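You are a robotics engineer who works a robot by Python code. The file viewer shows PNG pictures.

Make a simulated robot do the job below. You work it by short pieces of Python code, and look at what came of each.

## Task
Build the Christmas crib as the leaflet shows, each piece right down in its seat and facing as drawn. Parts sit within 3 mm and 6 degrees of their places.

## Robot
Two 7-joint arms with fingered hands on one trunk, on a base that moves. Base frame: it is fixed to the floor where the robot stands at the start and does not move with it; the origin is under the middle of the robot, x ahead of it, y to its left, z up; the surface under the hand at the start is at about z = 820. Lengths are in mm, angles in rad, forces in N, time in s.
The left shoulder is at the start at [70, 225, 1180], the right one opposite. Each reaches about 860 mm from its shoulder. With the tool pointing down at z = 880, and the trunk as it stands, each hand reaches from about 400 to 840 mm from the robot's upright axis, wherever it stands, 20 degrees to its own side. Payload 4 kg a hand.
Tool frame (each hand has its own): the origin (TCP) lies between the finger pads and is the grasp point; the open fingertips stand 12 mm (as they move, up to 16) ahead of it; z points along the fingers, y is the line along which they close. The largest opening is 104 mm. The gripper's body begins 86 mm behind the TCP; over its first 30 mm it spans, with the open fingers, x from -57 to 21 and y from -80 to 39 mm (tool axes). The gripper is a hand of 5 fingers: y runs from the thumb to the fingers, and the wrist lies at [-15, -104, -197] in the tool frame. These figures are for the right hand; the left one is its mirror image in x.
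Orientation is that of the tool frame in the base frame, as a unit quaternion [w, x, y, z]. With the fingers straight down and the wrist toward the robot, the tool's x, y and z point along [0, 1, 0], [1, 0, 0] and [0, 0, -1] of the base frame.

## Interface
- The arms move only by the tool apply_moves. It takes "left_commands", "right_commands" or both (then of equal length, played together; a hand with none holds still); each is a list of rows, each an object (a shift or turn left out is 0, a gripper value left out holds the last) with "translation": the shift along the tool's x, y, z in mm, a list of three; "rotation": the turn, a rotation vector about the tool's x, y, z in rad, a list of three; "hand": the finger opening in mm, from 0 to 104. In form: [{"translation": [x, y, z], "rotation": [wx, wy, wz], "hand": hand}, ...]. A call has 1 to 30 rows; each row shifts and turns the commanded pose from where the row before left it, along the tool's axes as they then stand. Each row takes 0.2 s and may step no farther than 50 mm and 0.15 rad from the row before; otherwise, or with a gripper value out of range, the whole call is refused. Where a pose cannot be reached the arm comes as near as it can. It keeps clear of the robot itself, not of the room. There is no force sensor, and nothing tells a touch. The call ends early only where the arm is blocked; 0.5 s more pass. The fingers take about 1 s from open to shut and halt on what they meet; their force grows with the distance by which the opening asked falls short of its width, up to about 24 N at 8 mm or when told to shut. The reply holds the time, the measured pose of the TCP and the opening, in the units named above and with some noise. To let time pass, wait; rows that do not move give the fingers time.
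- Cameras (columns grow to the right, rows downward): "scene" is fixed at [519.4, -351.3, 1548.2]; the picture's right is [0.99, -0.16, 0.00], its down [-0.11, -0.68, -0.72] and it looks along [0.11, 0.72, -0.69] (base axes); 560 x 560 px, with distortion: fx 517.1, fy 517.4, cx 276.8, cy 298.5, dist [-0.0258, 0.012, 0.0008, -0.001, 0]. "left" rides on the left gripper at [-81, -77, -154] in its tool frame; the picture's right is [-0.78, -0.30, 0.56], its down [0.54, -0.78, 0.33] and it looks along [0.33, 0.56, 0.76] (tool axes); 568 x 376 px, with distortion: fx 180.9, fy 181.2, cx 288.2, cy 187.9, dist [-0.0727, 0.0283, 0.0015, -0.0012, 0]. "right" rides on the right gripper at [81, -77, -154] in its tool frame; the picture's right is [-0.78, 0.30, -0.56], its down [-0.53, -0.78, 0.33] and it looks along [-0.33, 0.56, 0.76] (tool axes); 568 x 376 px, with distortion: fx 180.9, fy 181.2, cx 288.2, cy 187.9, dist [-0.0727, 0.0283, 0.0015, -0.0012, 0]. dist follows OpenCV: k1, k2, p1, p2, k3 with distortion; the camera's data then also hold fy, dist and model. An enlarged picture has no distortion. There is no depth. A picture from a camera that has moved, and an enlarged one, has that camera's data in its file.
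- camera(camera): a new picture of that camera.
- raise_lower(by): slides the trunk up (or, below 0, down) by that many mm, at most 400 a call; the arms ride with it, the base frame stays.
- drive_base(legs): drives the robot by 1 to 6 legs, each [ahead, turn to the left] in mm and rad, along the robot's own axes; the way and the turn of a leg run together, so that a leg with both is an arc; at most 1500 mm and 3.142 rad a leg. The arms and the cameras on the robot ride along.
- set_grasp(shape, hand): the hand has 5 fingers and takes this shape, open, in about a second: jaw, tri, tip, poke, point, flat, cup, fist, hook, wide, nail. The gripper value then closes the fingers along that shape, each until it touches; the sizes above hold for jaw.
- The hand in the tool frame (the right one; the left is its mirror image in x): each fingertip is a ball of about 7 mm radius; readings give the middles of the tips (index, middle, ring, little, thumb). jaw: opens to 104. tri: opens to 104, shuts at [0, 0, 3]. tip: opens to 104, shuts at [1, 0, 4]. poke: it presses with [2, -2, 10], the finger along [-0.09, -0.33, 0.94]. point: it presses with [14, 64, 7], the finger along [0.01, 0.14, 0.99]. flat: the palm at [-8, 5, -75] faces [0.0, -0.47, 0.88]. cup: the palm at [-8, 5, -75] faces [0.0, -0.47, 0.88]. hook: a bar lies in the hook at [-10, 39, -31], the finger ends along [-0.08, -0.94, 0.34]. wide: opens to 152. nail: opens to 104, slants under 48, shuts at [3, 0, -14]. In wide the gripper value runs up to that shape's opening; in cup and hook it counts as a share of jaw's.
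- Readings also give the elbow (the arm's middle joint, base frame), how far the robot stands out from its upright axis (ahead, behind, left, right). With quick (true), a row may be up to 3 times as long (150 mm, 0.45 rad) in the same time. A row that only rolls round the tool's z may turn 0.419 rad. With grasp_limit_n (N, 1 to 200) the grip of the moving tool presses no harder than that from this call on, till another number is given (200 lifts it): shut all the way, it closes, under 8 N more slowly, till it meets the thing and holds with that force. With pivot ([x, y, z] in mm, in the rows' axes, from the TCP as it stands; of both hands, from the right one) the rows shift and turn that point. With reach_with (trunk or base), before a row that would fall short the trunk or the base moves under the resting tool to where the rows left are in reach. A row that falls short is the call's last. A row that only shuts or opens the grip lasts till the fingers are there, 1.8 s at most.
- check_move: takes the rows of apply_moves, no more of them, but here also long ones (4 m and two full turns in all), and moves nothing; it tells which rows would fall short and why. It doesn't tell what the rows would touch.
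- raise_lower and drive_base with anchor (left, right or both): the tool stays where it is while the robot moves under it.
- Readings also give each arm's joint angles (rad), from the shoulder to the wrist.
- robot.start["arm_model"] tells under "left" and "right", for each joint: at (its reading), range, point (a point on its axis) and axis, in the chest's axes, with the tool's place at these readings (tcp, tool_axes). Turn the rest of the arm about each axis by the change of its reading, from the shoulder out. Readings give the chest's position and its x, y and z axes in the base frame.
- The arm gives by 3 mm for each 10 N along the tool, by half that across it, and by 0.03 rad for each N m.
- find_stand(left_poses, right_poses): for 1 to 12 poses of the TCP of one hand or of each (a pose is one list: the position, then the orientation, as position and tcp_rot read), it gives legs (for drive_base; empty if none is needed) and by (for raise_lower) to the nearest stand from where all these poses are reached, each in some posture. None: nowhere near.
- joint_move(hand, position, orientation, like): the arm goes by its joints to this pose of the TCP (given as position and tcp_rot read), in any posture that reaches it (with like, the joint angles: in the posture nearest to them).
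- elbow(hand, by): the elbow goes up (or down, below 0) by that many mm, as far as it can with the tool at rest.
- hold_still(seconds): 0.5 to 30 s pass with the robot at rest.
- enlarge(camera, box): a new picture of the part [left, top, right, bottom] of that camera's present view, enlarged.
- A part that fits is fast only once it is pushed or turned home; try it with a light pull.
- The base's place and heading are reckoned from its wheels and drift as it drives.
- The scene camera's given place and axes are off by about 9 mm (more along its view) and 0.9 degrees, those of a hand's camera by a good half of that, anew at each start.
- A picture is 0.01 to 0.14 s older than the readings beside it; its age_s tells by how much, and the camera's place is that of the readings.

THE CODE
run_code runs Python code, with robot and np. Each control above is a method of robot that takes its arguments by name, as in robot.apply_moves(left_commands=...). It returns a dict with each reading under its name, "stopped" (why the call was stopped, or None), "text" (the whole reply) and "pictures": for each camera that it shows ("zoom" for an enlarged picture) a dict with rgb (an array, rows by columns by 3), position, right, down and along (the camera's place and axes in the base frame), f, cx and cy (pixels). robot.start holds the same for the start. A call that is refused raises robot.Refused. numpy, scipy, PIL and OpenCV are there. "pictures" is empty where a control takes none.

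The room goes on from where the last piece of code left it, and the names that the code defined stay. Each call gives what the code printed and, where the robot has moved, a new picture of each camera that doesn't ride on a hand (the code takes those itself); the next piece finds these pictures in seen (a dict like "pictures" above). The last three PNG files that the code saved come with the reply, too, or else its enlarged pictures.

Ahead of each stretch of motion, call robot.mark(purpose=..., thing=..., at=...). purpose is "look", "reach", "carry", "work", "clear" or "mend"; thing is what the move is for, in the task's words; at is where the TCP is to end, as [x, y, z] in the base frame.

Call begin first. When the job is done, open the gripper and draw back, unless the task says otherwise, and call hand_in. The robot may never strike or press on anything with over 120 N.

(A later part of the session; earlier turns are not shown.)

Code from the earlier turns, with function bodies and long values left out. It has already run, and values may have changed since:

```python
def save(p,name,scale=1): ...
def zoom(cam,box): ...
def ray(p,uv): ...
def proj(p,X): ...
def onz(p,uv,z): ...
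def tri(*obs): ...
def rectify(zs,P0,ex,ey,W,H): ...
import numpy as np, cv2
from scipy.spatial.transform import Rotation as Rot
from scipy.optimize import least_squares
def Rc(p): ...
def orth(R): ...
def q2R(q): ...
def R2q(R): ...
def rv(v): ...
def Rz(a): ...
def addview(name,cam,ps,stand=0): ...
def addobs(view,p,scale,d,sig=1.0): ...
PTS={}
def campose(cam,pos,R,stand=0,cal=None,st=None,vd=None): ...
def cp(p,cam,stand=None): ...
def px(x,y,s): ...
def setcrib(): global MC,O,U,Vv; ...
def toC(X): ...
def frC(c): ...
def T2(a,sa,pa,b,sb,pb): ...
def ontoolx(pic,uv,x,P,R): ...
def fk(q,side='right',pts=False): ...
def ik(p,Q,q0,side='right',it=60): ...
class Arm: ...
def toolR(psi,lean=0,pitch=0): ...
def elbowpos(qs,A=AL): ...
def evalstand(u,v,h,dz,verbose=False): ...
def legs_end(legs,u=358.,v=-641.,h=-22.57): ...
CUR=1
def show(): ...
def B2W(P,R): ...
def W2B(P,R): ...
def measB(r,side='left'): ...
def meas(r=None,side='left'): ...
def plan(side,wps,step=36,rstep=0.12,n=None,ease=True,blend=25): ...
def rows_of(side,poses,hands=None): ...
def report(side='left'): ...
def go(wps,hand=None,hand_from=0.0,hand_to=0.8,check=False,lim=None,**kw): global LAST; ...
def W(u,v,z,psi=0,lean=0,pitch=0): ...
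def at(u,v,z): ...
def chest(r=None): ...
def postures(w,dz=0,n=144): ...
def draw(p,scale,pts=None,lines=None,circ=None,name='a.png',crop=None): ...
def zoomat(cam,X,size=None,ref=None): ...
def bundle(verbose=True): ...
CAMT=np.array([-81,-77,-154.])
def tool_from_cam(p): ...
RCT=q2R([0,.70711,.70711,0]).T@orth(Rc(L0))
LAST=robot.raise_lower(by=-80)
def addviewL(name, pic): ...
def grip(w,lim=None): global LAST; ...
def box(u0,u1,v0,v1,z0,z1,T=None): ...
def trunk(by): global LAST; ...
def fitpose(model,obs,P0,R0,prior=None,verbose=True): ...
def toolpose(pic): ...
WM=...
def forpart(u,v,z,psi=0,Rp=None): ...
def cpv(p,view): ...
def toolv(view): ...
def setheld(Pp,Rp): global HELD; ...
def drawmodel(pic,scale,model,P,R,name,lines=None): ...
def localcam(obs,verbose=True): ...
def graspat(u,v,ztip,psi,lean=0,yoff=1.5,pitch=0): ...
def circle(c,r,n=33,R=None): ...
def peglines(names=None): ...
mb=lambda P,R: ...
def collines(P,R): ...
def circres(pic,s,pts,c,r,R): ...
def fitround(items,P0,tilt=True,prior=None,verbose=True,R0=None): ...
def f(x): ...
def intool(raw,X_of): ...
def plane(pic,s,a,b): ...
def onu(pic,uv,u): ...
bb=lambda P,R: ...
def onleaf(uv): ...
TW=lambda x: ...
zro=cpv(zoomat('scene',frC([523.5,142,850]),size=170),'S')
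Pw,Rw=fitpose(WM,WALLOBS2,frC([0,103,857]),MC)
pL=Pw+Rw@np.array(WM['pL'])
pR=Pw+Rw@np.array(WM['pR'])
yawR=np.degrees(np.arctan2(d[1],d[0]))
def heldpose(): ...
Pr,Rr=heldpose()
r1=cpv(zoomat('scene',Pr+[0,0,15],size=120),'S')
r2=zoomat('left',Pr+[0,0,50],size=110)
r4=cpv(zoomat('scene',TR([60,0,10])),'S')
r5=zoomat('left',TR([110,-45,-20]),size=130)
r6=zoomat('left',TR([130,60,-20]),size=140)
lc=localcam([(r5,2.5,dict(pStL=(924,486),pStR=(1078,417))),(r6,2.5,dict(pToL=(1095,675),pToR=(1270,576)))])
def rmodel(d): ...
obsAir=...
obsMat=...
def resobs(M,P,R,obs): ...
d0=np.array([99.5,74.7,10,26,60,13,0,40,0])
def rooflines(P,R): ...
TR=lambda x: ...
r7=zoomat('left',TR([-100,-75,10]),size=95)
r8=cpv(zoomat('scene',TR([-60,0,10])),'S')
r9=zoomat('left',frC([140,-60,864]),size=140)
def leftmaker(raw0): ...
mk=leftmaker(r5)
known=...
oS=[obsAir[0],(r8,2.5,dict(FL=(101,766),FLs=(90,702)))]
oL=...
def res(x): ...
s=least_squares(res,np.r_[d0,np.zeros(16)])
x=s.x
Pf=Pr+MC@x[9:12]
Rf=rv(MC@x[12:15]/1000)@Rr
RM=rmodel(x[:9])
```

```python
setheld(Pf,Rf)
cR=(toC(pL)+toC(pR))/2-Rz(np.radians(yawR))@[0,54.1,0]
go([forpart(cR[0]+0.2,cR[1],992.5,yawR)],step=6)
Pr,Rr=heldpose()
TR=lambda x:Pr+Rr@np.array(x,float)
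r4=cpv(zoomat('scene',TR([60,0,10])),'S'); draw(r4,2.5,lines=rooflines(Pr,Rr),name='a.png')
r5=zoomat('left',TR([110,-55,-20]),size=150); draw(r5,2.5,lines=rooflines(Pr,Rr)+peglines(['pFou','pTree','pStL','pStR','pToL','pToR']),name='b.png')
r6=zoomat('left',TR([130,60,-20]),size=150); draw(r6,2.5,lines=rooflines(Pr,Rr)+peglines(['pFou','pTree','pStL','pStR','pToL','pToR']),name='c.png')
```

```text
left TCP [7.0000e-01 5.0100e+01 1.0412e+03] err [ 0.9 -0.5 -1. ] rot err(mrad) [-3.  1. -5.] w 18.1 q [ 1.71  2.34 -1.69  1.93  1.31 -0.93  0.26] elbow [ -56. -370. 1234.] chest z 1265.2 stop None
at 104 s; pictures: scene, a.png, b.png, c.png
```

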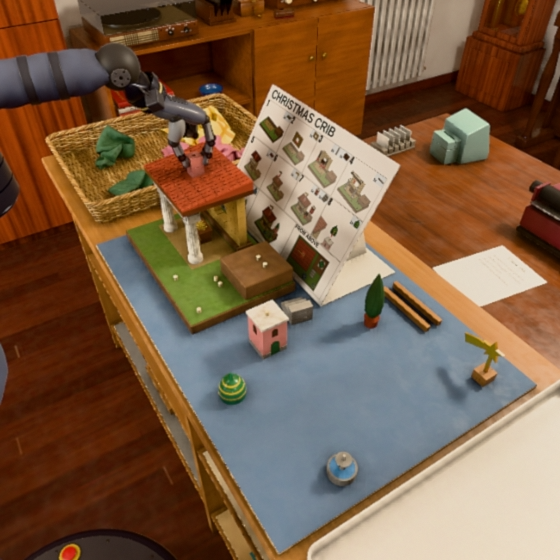

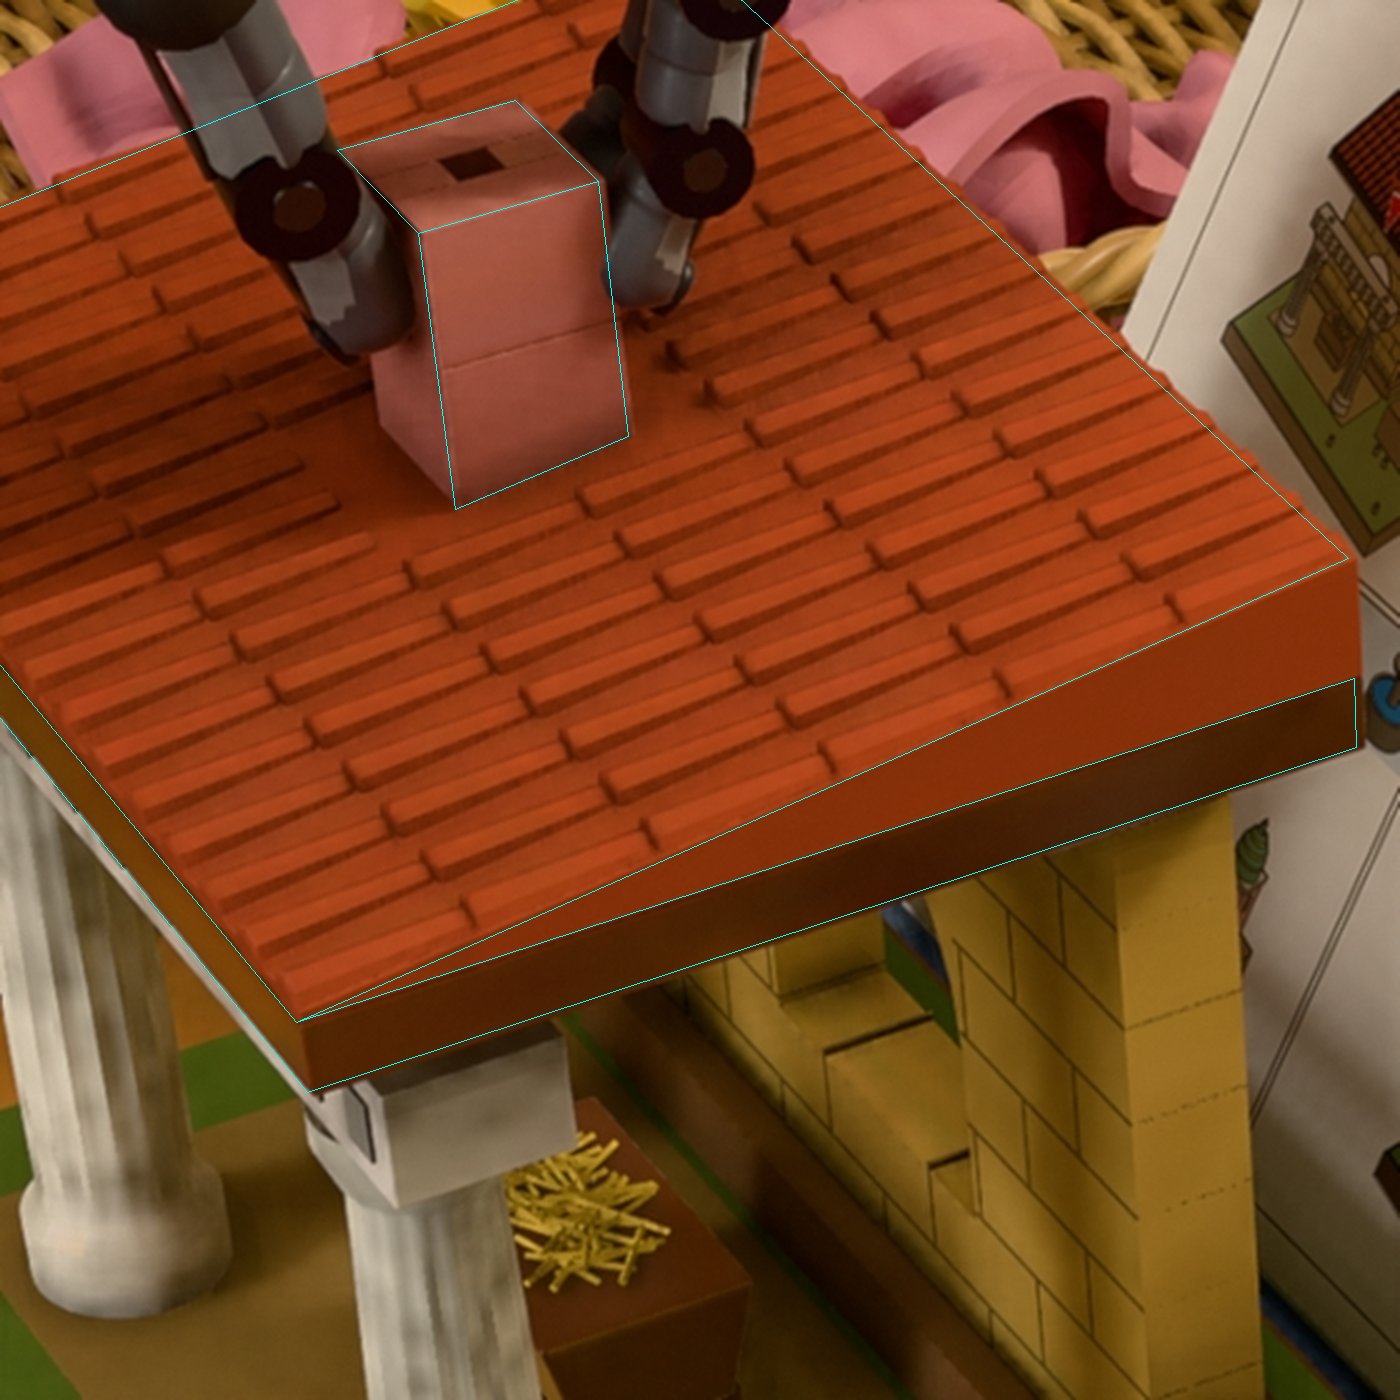

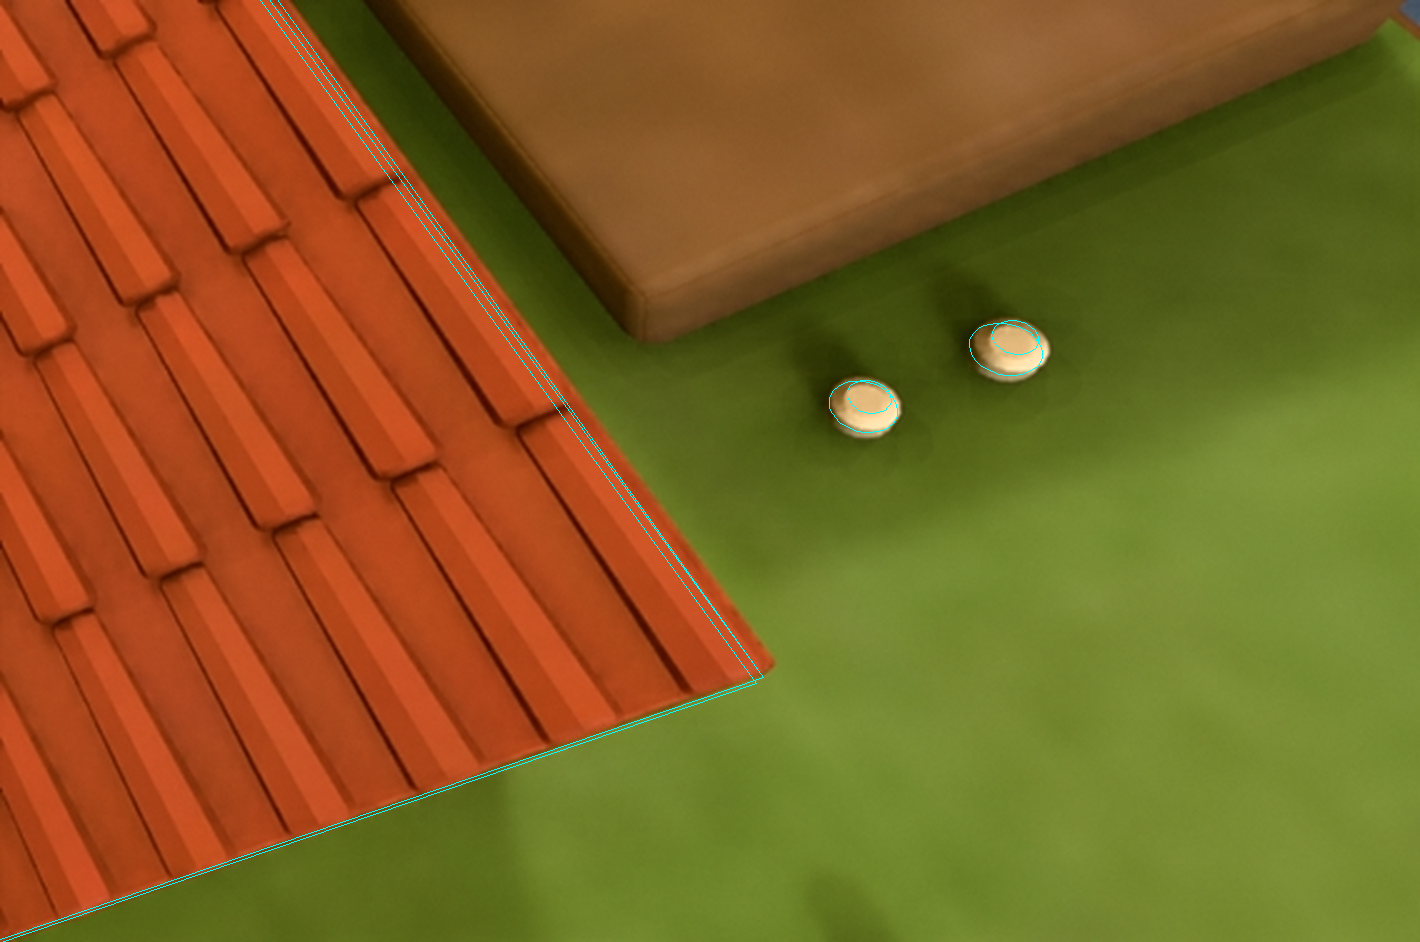

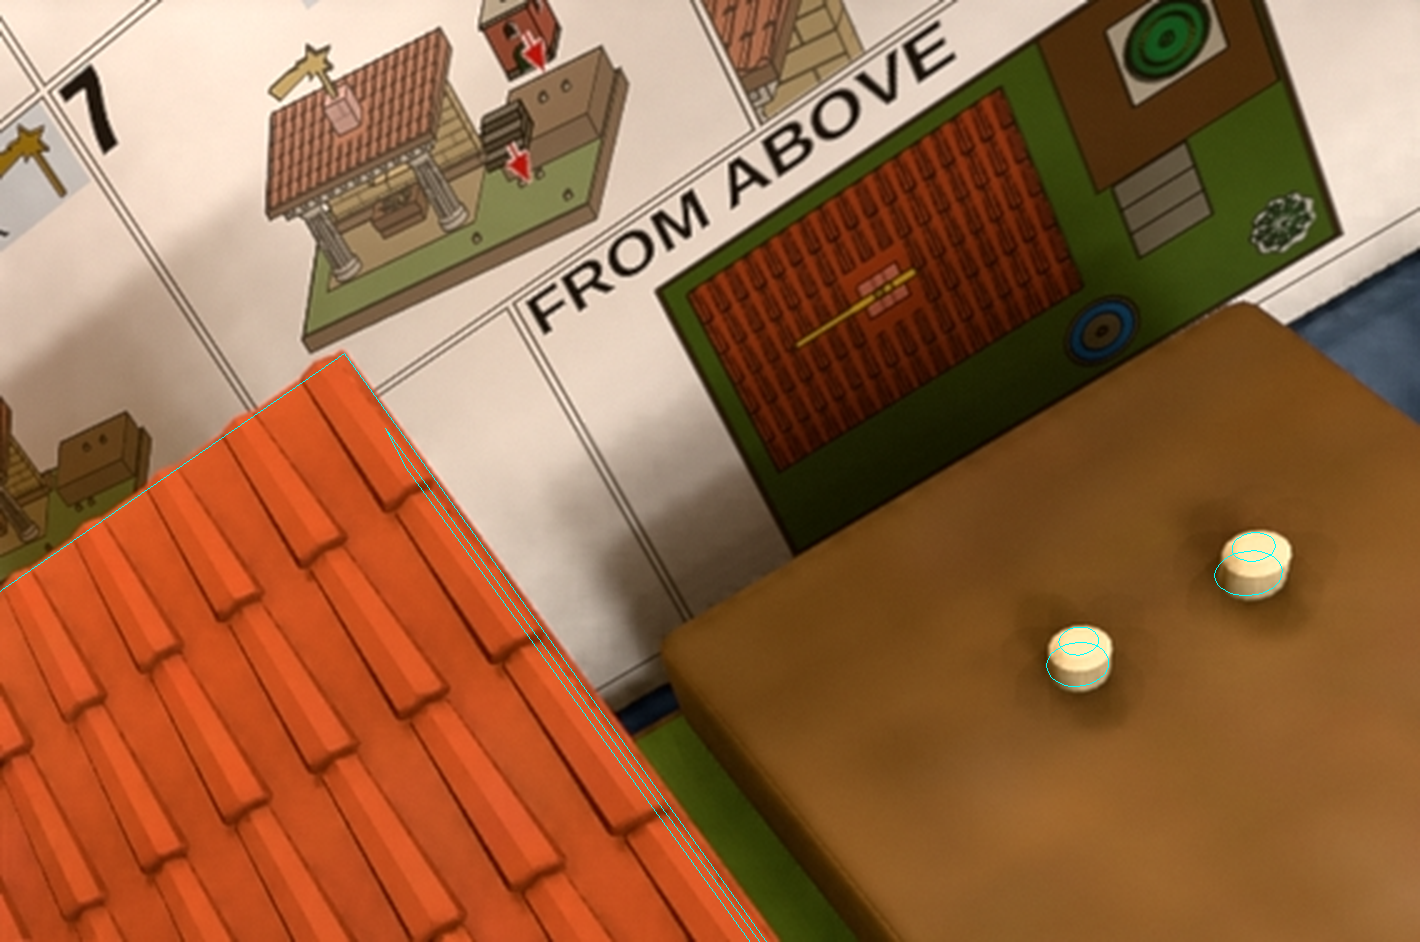

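```python
r7=zoomat('left',TR([-100,-75,10]),size=95); draw(r7,2.5,lines=rooflines(Pr,Rr),name='a.png',crop=(400,250,1000,700))
r8=cpv(zoomat('scene',TR([-60,0,10])),'S'); draw(r8,2.5,lines=rooflines(Pr,Rr),name='b.png',crop=(0,450,700,1150))
r2=zoomat('left',Pr+[0,0,50],size=110); draw(r2,2.5,lines=rooflines(Pr,Rr),name='c.png')
```

```text
at 104 s; pictures: a.png, b.png, c.png
```

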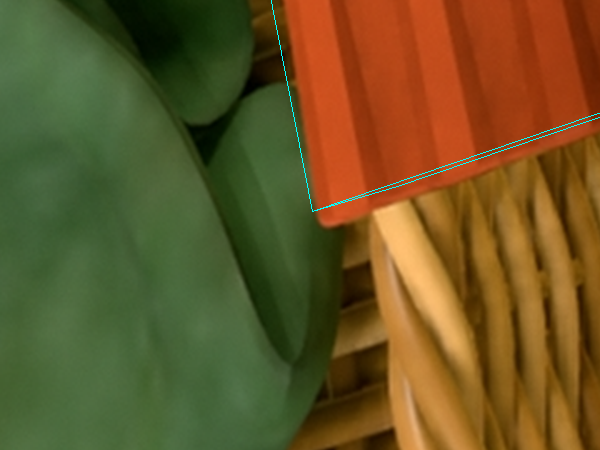

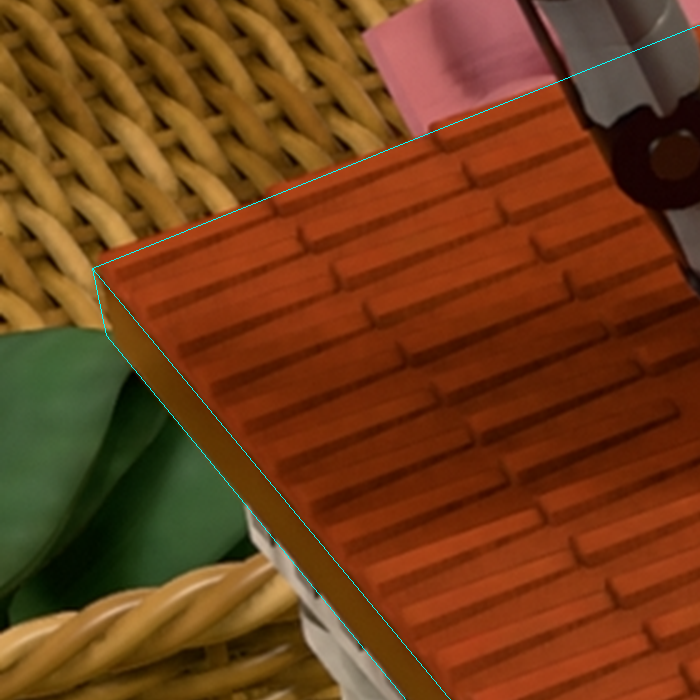

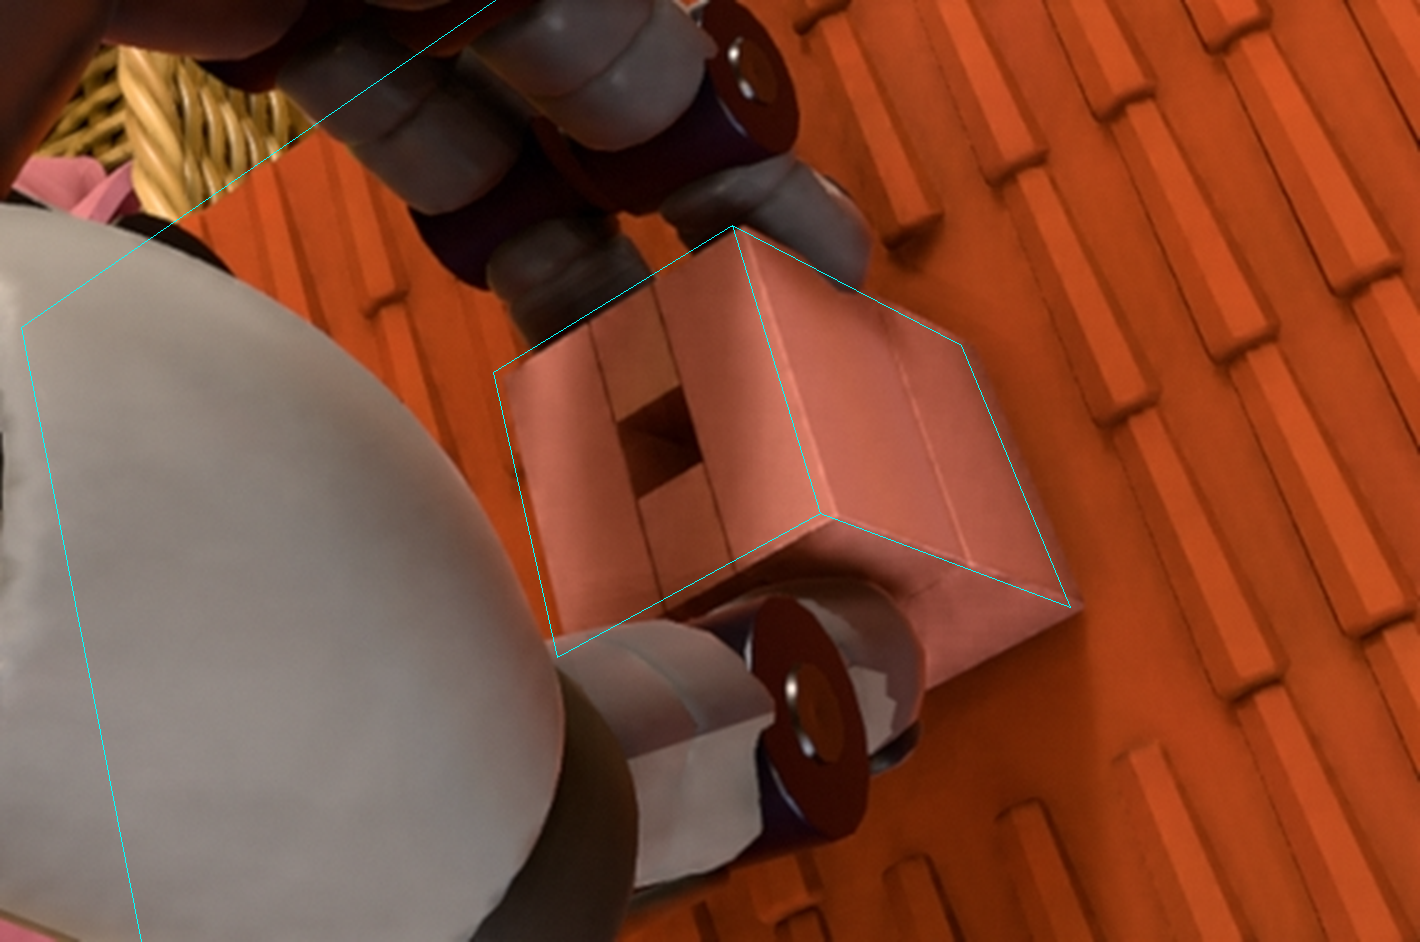

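```python
def jointfit(M,oS,oL,known,P0,R0,cprior=(.6,.6,.6,2,2,2),prior=None):
    mk=leftmaker((oL or known)[0][0])
    def res(x):
        P=P0+MC@x[:3]; R=rv(MC@x[3:6]/1000)@R0; c=x[6:12]; out=[c/np.array(cprior)*.25]
        if oS: out.append(resobs(M,P,R,oS))
        if oL: out.append(resobs(M,P,R,[(mk(a,c),b,d) for a,b,d in oL]))
        if known: out.append(resobs(PTS,np.zeros(3),np.eye(3),[(mk(a,c),b,d) for a,b,d in known]))
        if prior is not None: out.append(x[:6]/np.array(prior)*.25)
        return np.concatenate(out)
    s=least_squares(res,np.zeros(12)); x=s.x; P=P0+MC@x[:3]; R=rv(MC@x[3:6]/1000)@R0
    print('pose',np.round(toC(P),1),np.round(np.degrees(Rot.from_matrix(MC.T@R).as_rotvec()),2),'cam',np.round(x[6:],1)); print(np.round(s.fun[6:],1))
    return P,R,(lambda raw:mk(raw,x[6:12]))
oS=[(r4,2.5,dict(FR=(316,1096),FRs=(305,1021),BR=(1365,749),BRs=(1361,677),BRw=(1356,558),cFL=(341,150),cBL=(521,99),cBR=(602,181),cFR=(421,234),h=(472,163),mFR=(441,372),bFR=(459,511),bBR=(633,436))),(r8,2.5,dict(FL=(107,783),FLs=(93,719)))]
oL=[(r5,2.5,dict(FRs=(776,665))),(r6,2.5,dict(BRw=(345,350))),(r7,2.5,dict(FLs=(723,477))),(r2,2.5,dict(cBR=(746,227),cFR=(837,516),cBL=(501,375),h=(660,442),bFR=(1083,606),mFR=(972,564),bBR=(972,346)))]
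known=[(r5,2.5,dict(pStL=(869,400),pStR=(1015,340))),(r6,2.5,dict(pToL=(1080,643),pToR=(1257,550)))]
Pf,Rf,lc=jointfit(RM,oS,oL,known,Pr,Rr)
for k in ['hL','hR']: print(k,np.round(toC(Pf+Rf@np.array(RM[k])),1))
print(toC(pL),toC(pR))
```

```text
pose [1.00e-01 4.99e+01 9.93e+02] [-0.    0.21 -0.12] cam [ 0.7  0.2 -0.5 -1.2  0.1 -0.6]
[ 0.1 -0.2  0.1  0.4 -0.2 -0.4 -0.1  0.  -0.   0.   0.  -0.1 -0.2  0.
  0.2 -0.   0.3 -0.1 -0.   0.3  0.1  0.1  0.1 -0.3 -0.1 -0.  -0.2  0.3
 -0.1 -0.1  0.1  0.4  0.3  0.3  0.2 -0.1 -0.2 -0.1 -0.1 -0.2  0.2 -0.
 -0.1 -0.2 -0.1  0.1 -0.2 -0.  -0.1 -0.   0.2 -0.2  0.2 -0.1 -0.1  0.1
 -0.4 -0. ]
hL [-49.8 104.  993.1]
hR [ 50.2 103.8 992.8]
[-50.44317815 104.22674871 988.95759544] [ 49.55315207 103.44339376 989.30443547]
at 104 s; pictures: none, as the robot has not moved
```

```python
setheld(Pf,Rf)
go([forpart(cR[0]+0.25,cR[1],990.5,yawR),forpart(cR[0]+0.25,cR[1],984.5,yawR)],step=3.5,blend=1)
Pr,Rr=heldpose()
r4=cpv(zoomat('scene',TR([60,0,10])),'S'); draw(r4,2.5,lines=rooflines(Pr,Rr),name='a.png')
r8=cpv(zoomat('scene',TR([-60,0,10])),'S'); draw(r8,2.5,lines=rooflines(Pr,Rr),name='b.png')
```

```text
left TCP [   0.    49.2 1033.4] err [ 1.2 -1.2 -0.3] rot err(mrad) [1. 3. 2.] w 18.6 q [ 1.71  2.35 -1.72  1.92  1.3  -0.91  0.26] elbow [ -52. -370. 1231.] chest z 1266.3 stop None
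at 105 s; pictures: scene, a.png, b.png
```

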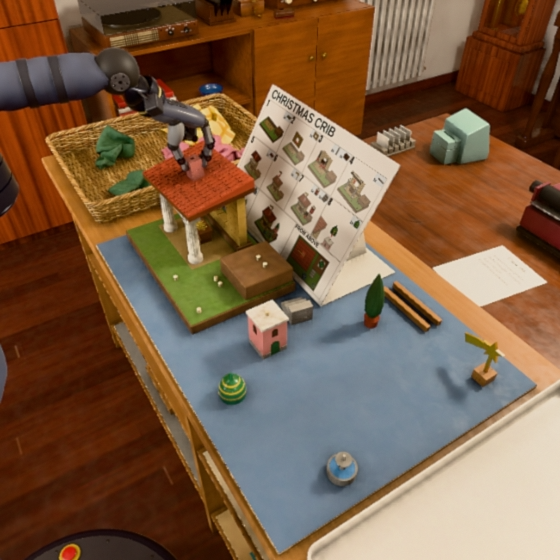

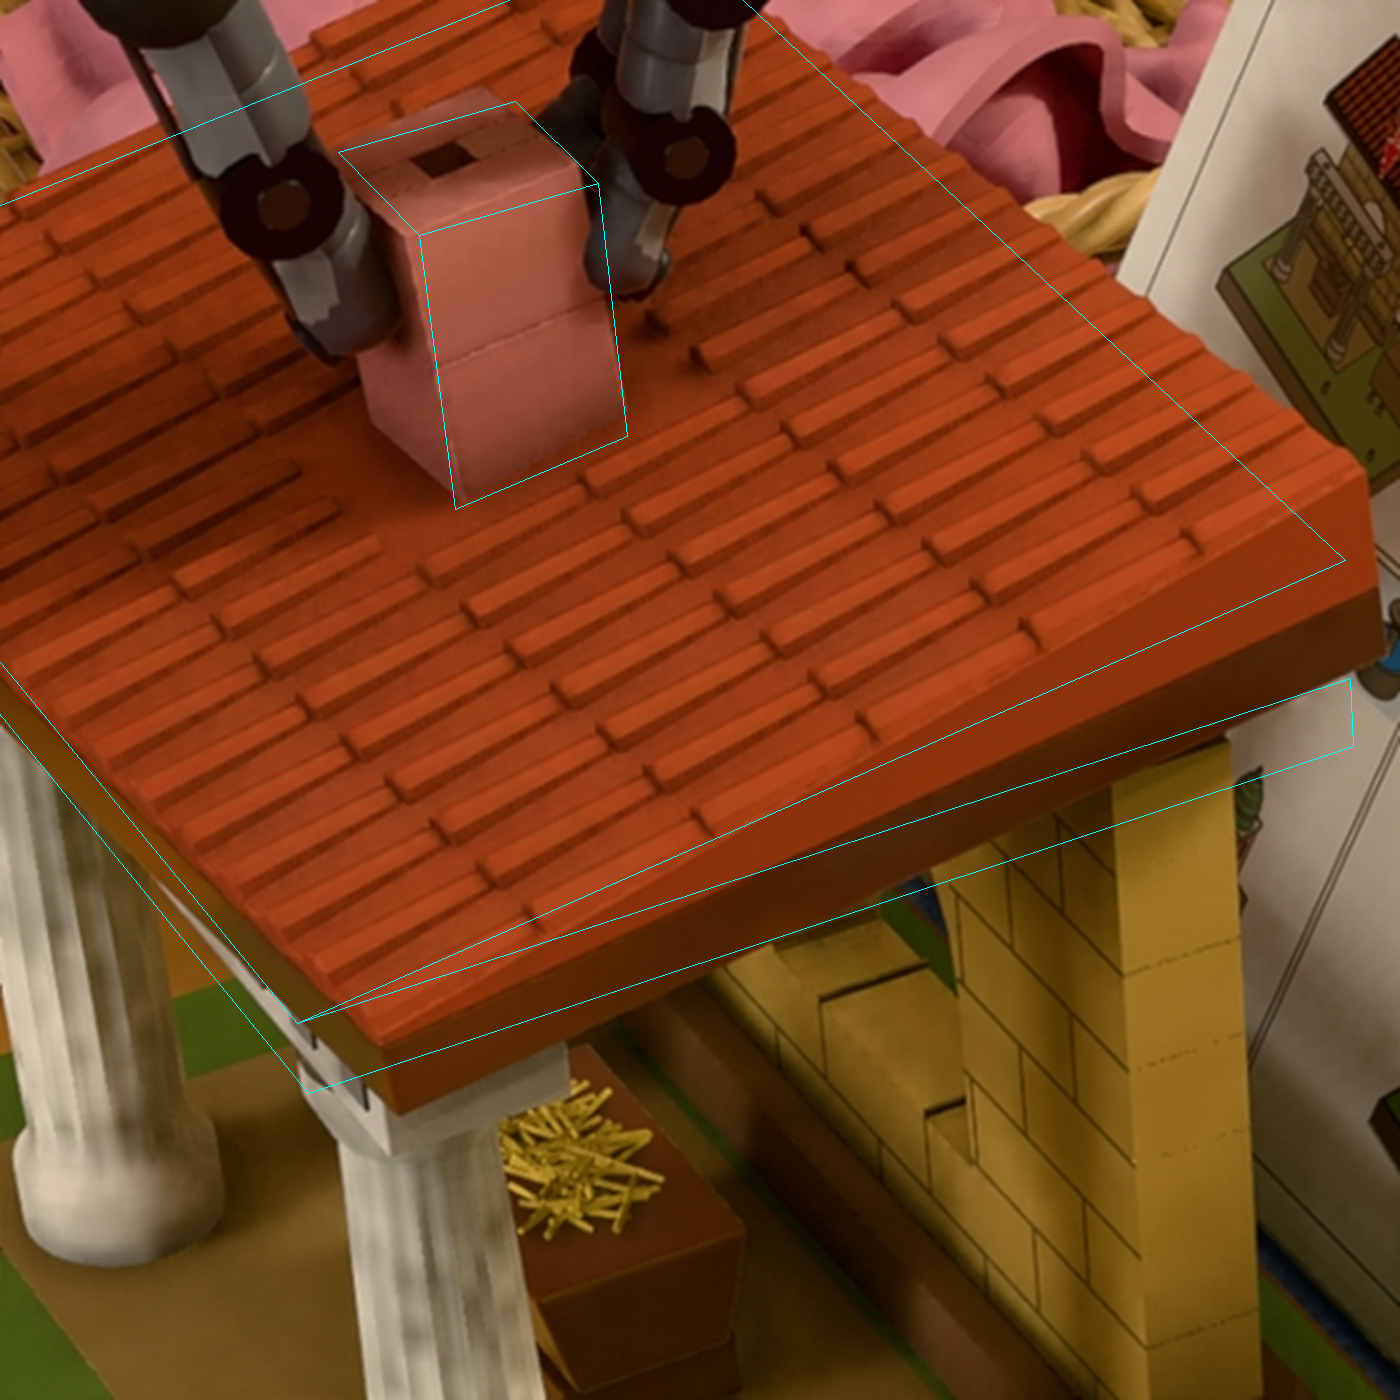

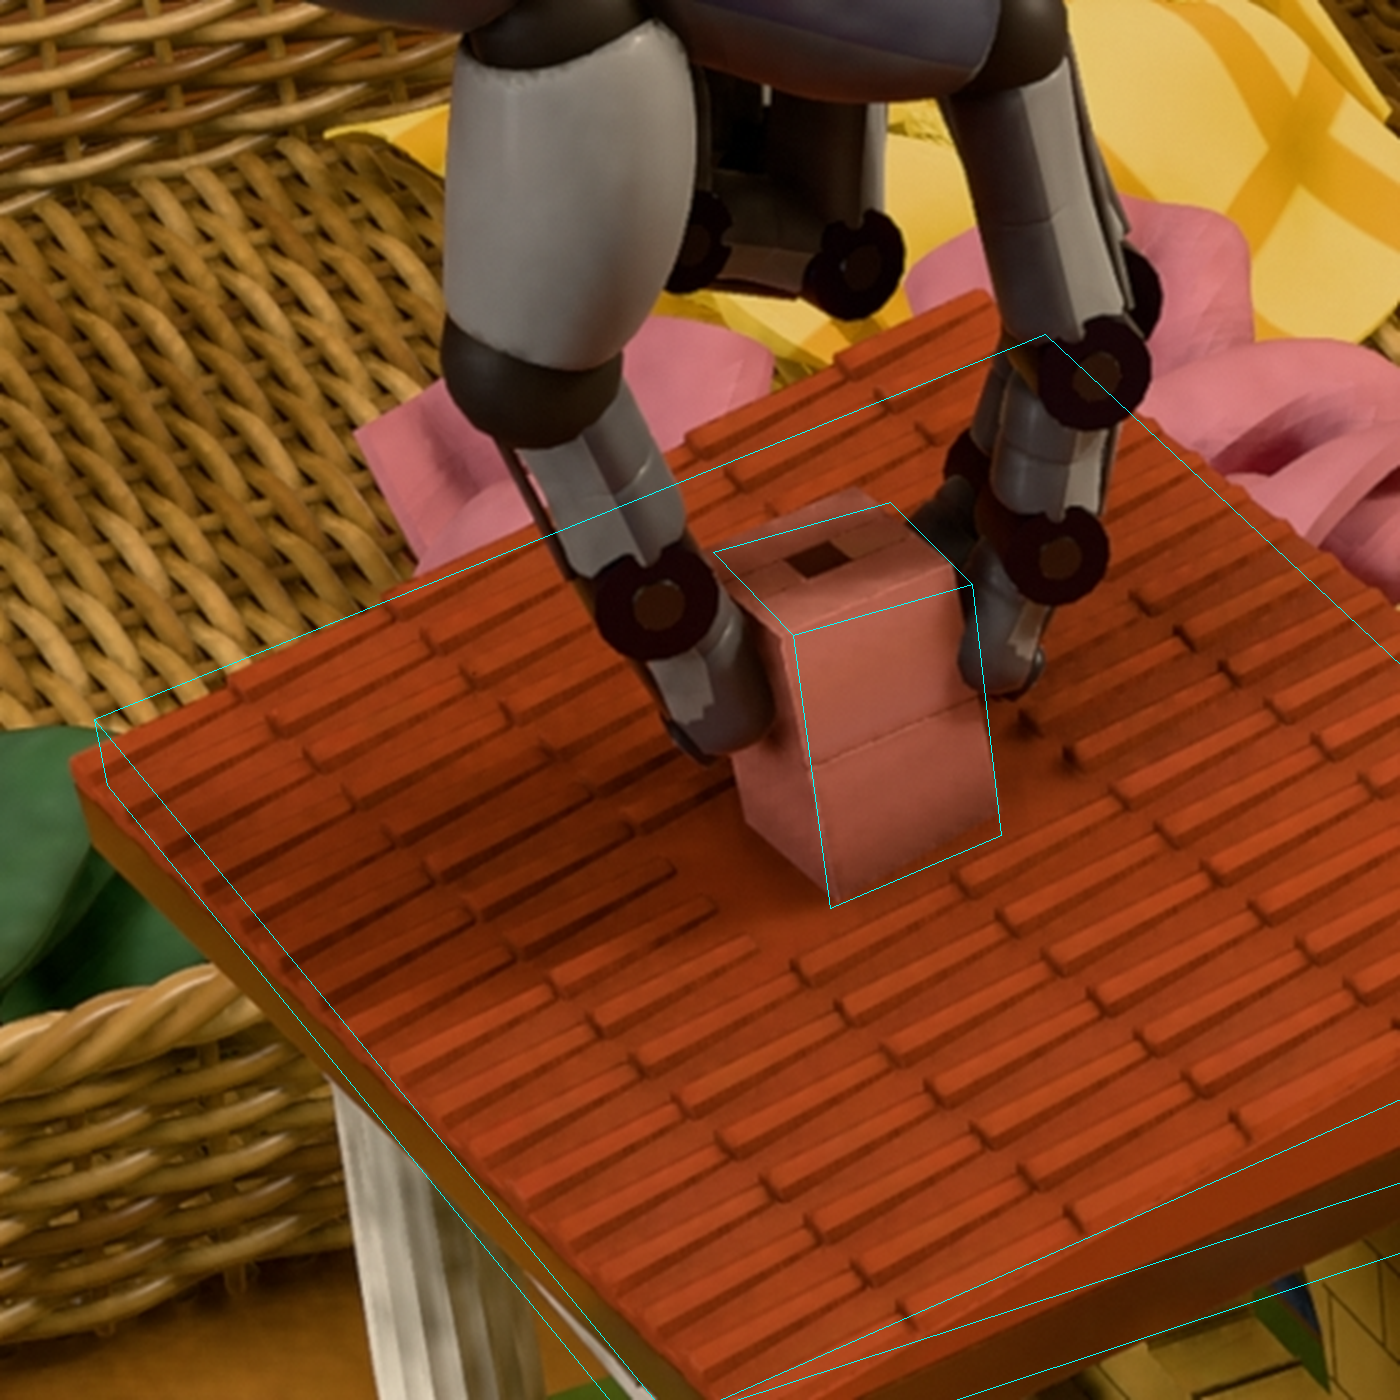

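```python
r5=zoomat('left',TR([110,-55,-20]),size=150); draw(r5,2.5,lines=peglines(['pFou','pTree','pStL','pStR','pToL','pToR']),name='a.png')
r6=zoomat('left',TR([130,60,-20]),size=150); draw(r6,2.5,lines=peglines(['pFou','pTree','pStL','pStR','pToL','pToR']),name='b.png')
r2=zoomat('left',Pr+[0,0,50],size=110); save(r2,'c.png',2.5)
print(LAST['left_fingertips'])
```

```text
[[-8.6, 15.0, 3.7], [8.6, 14.5, 3.2], [25.0, -4.7, -65.2], [37.1, -5.2, -70.6], [-1.2, -20.0, 3.2]]
at 105 s; pictures: a.png, b.png, c.png
```

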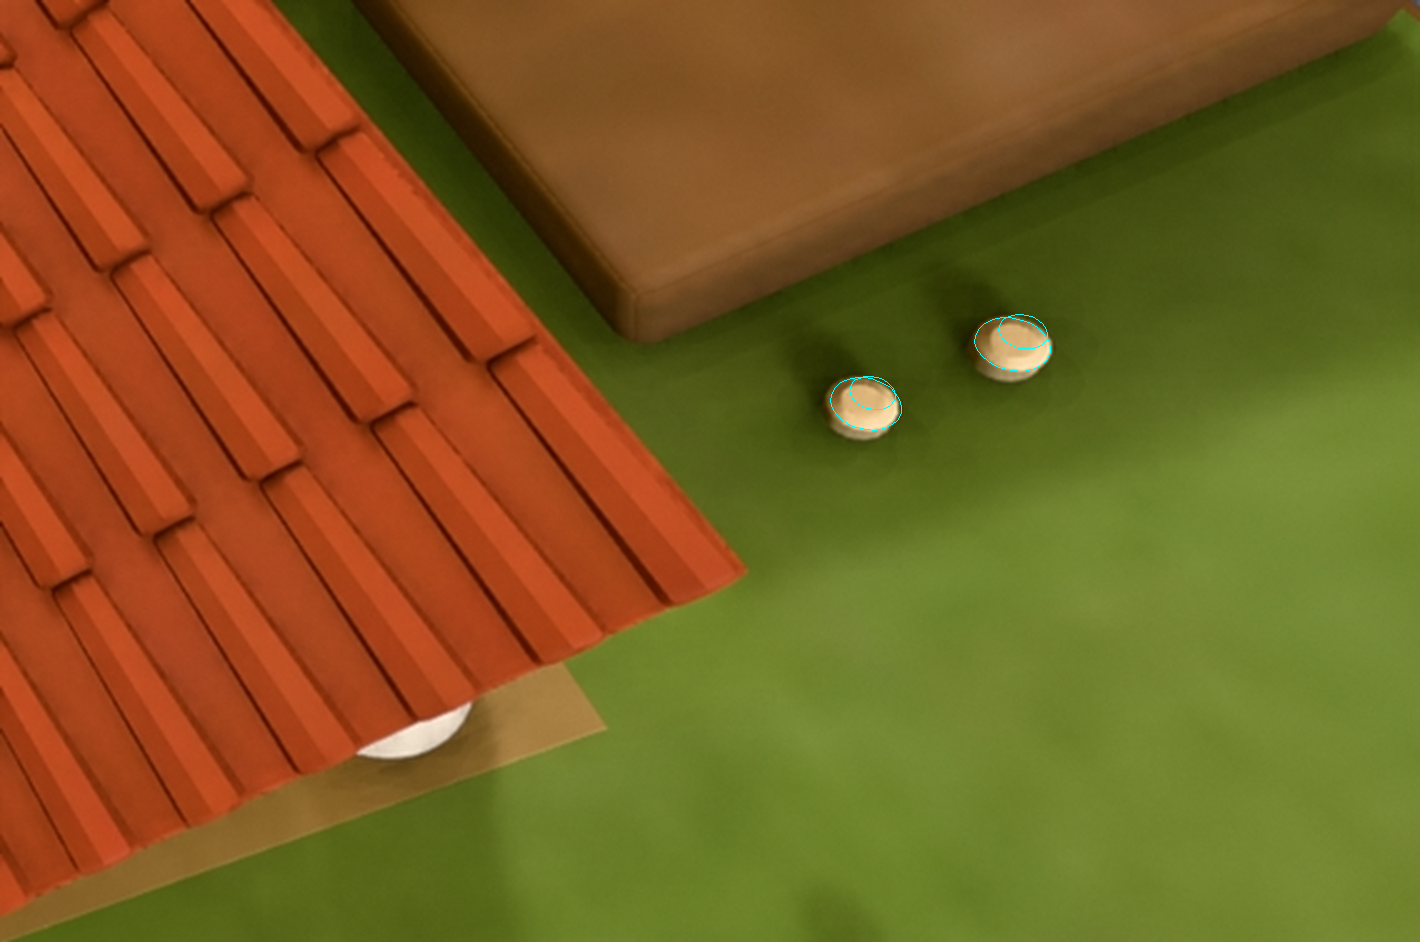

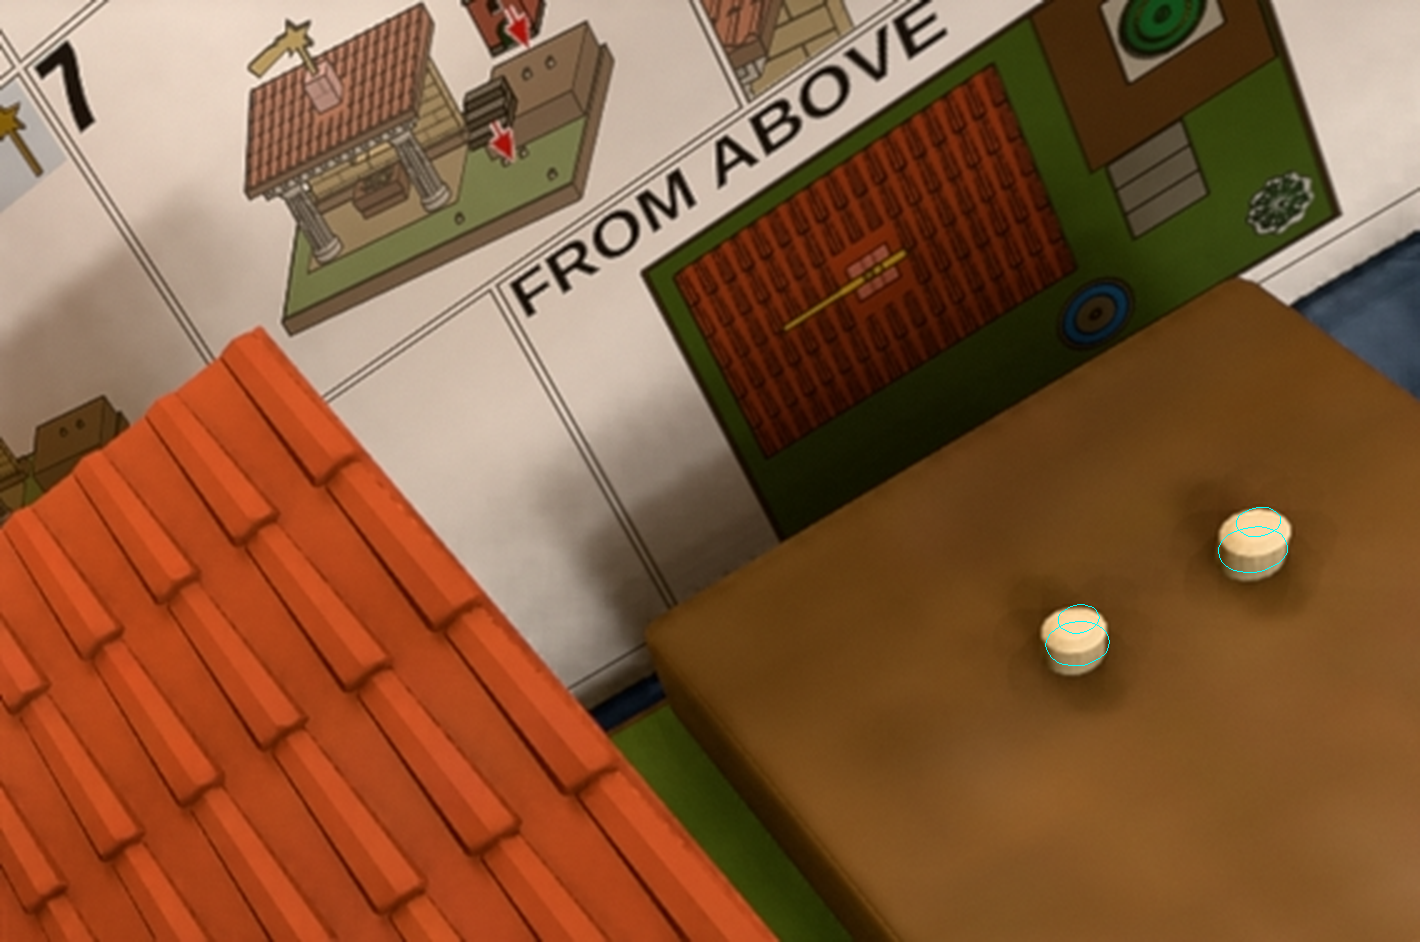

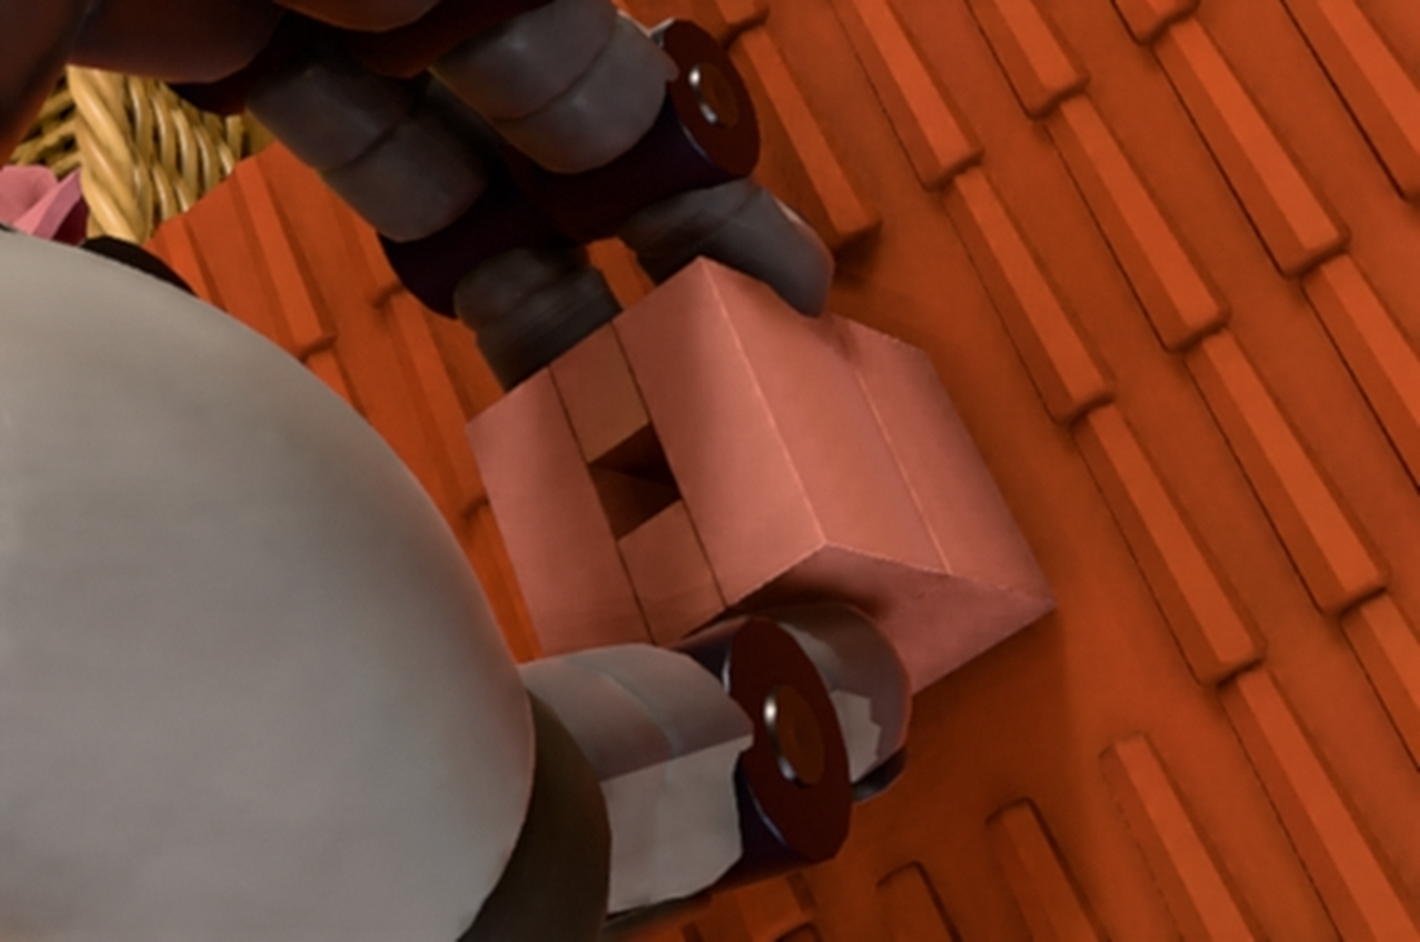

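```python
oS=[(r4,2.5,dict(FR=(401,1116),FRs=(385,1046),BR=(1387,653),BRs=(1379,586),BRw=(1363,470),cBL=(483,84),cBR=(574,158),cFR=(408,230),h=(443,158),mFR=(437,366),bFR=(461,502))),(r8,2.5,dict(FL=(92,843),FLs=(74,776)))]
oL=[(r5,2.5,dict(FRs=(747,572))),(r6,2.5,dict(BRw=(261,326))),(r2,2.5,dict(cBR=(700,257),cFR=(825,543),cBL=(465,423),h=(635,481),bFR=(1055,605),mFR=(948,573),bBR=(926,353)))]
known=[(r5,2.5,dict(pStL=(868,398),pStR=(1018,337))),(r6,2.5,dict(pToL=(1075,624),pToR=(1255,528)))]
Pf,Rf,lc=jointfit(RM,oS,oL,known,Pr,Rr)
for k in ['hL','hR','FL','FR','BL','BR']: print(k,np.round(toC(Pf+Rf@np.array(RM[k])),1))
for p_ in (pL,pR,frC([-88,-13,981]),frC([88,-13,981])): print('in roof frame',np.round(Rf.T@(p_-Pf),1))
for k,p_ in dict(FR=(1113,785),BR=(1229,745)).items(): print(k,np.round(toC(onz(r4,px(*p_,2.5),(Pw+Rw@np.array(WM[k]))[2]))-toC(Pw+Rw@np.array(WM[k])),1))
TWl=[[Pw+Rw@np.array(WM[k]) for k in ['FRb','FR','BR','BRb']]]
draw(r4,2.5,lines=rooflines(Pf,Rf)+TWl+box(-88,88,-13,13,964,981),name='a.png')
```

```text
pose [ -1.   51.4 986.6] [ 4.54 -0.07  3.82] cam [ 0.7 -0.1 -0.1  0.7  0.8  0.1]
[-0.3 -0.5 -0.3 -0.1 -0.2 -0.3 -0.2 -0.3  0.  -0.2 -0.1  0.3  0.4  0.7
 -0.2  0.6  0.2  0.2 -0.1  0.5  0.5 -0.1 -0.1 -0.5 -0.2 -0.1 -0.1 -0.3
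 -0.1 -0.3  0.1  0.1  0.  -0.1  0.1  0.3 -0.  -0.   0.2 -0.2  0.2  0.1
 -0.4 -0.2  0.1  0.1  0.1  0.1 -0.   0.2 -0.1  0. ]
hL [-54.5 101.8 990.7]
hR [ 45.3 108.5 991.1]
FL [-95.7 -29.4 980.3]
FR [103.7 -16.1 981.1]
BL [-105.6  119.   992.1]
BR [ 93.7 132.2 992.9]
in roof frame [-45.8  56.   -1.9]
in roof frame [53.9 48.6 -1.4]
in roof frame [-91.1 -58.7  -0.6]
in roof frame [ 84.5 -70.4  -0.4]
FR [1.9 0.2 0. ]
BR [1.6 0.1 0. ]
at 105 s; pictures: a.png
```

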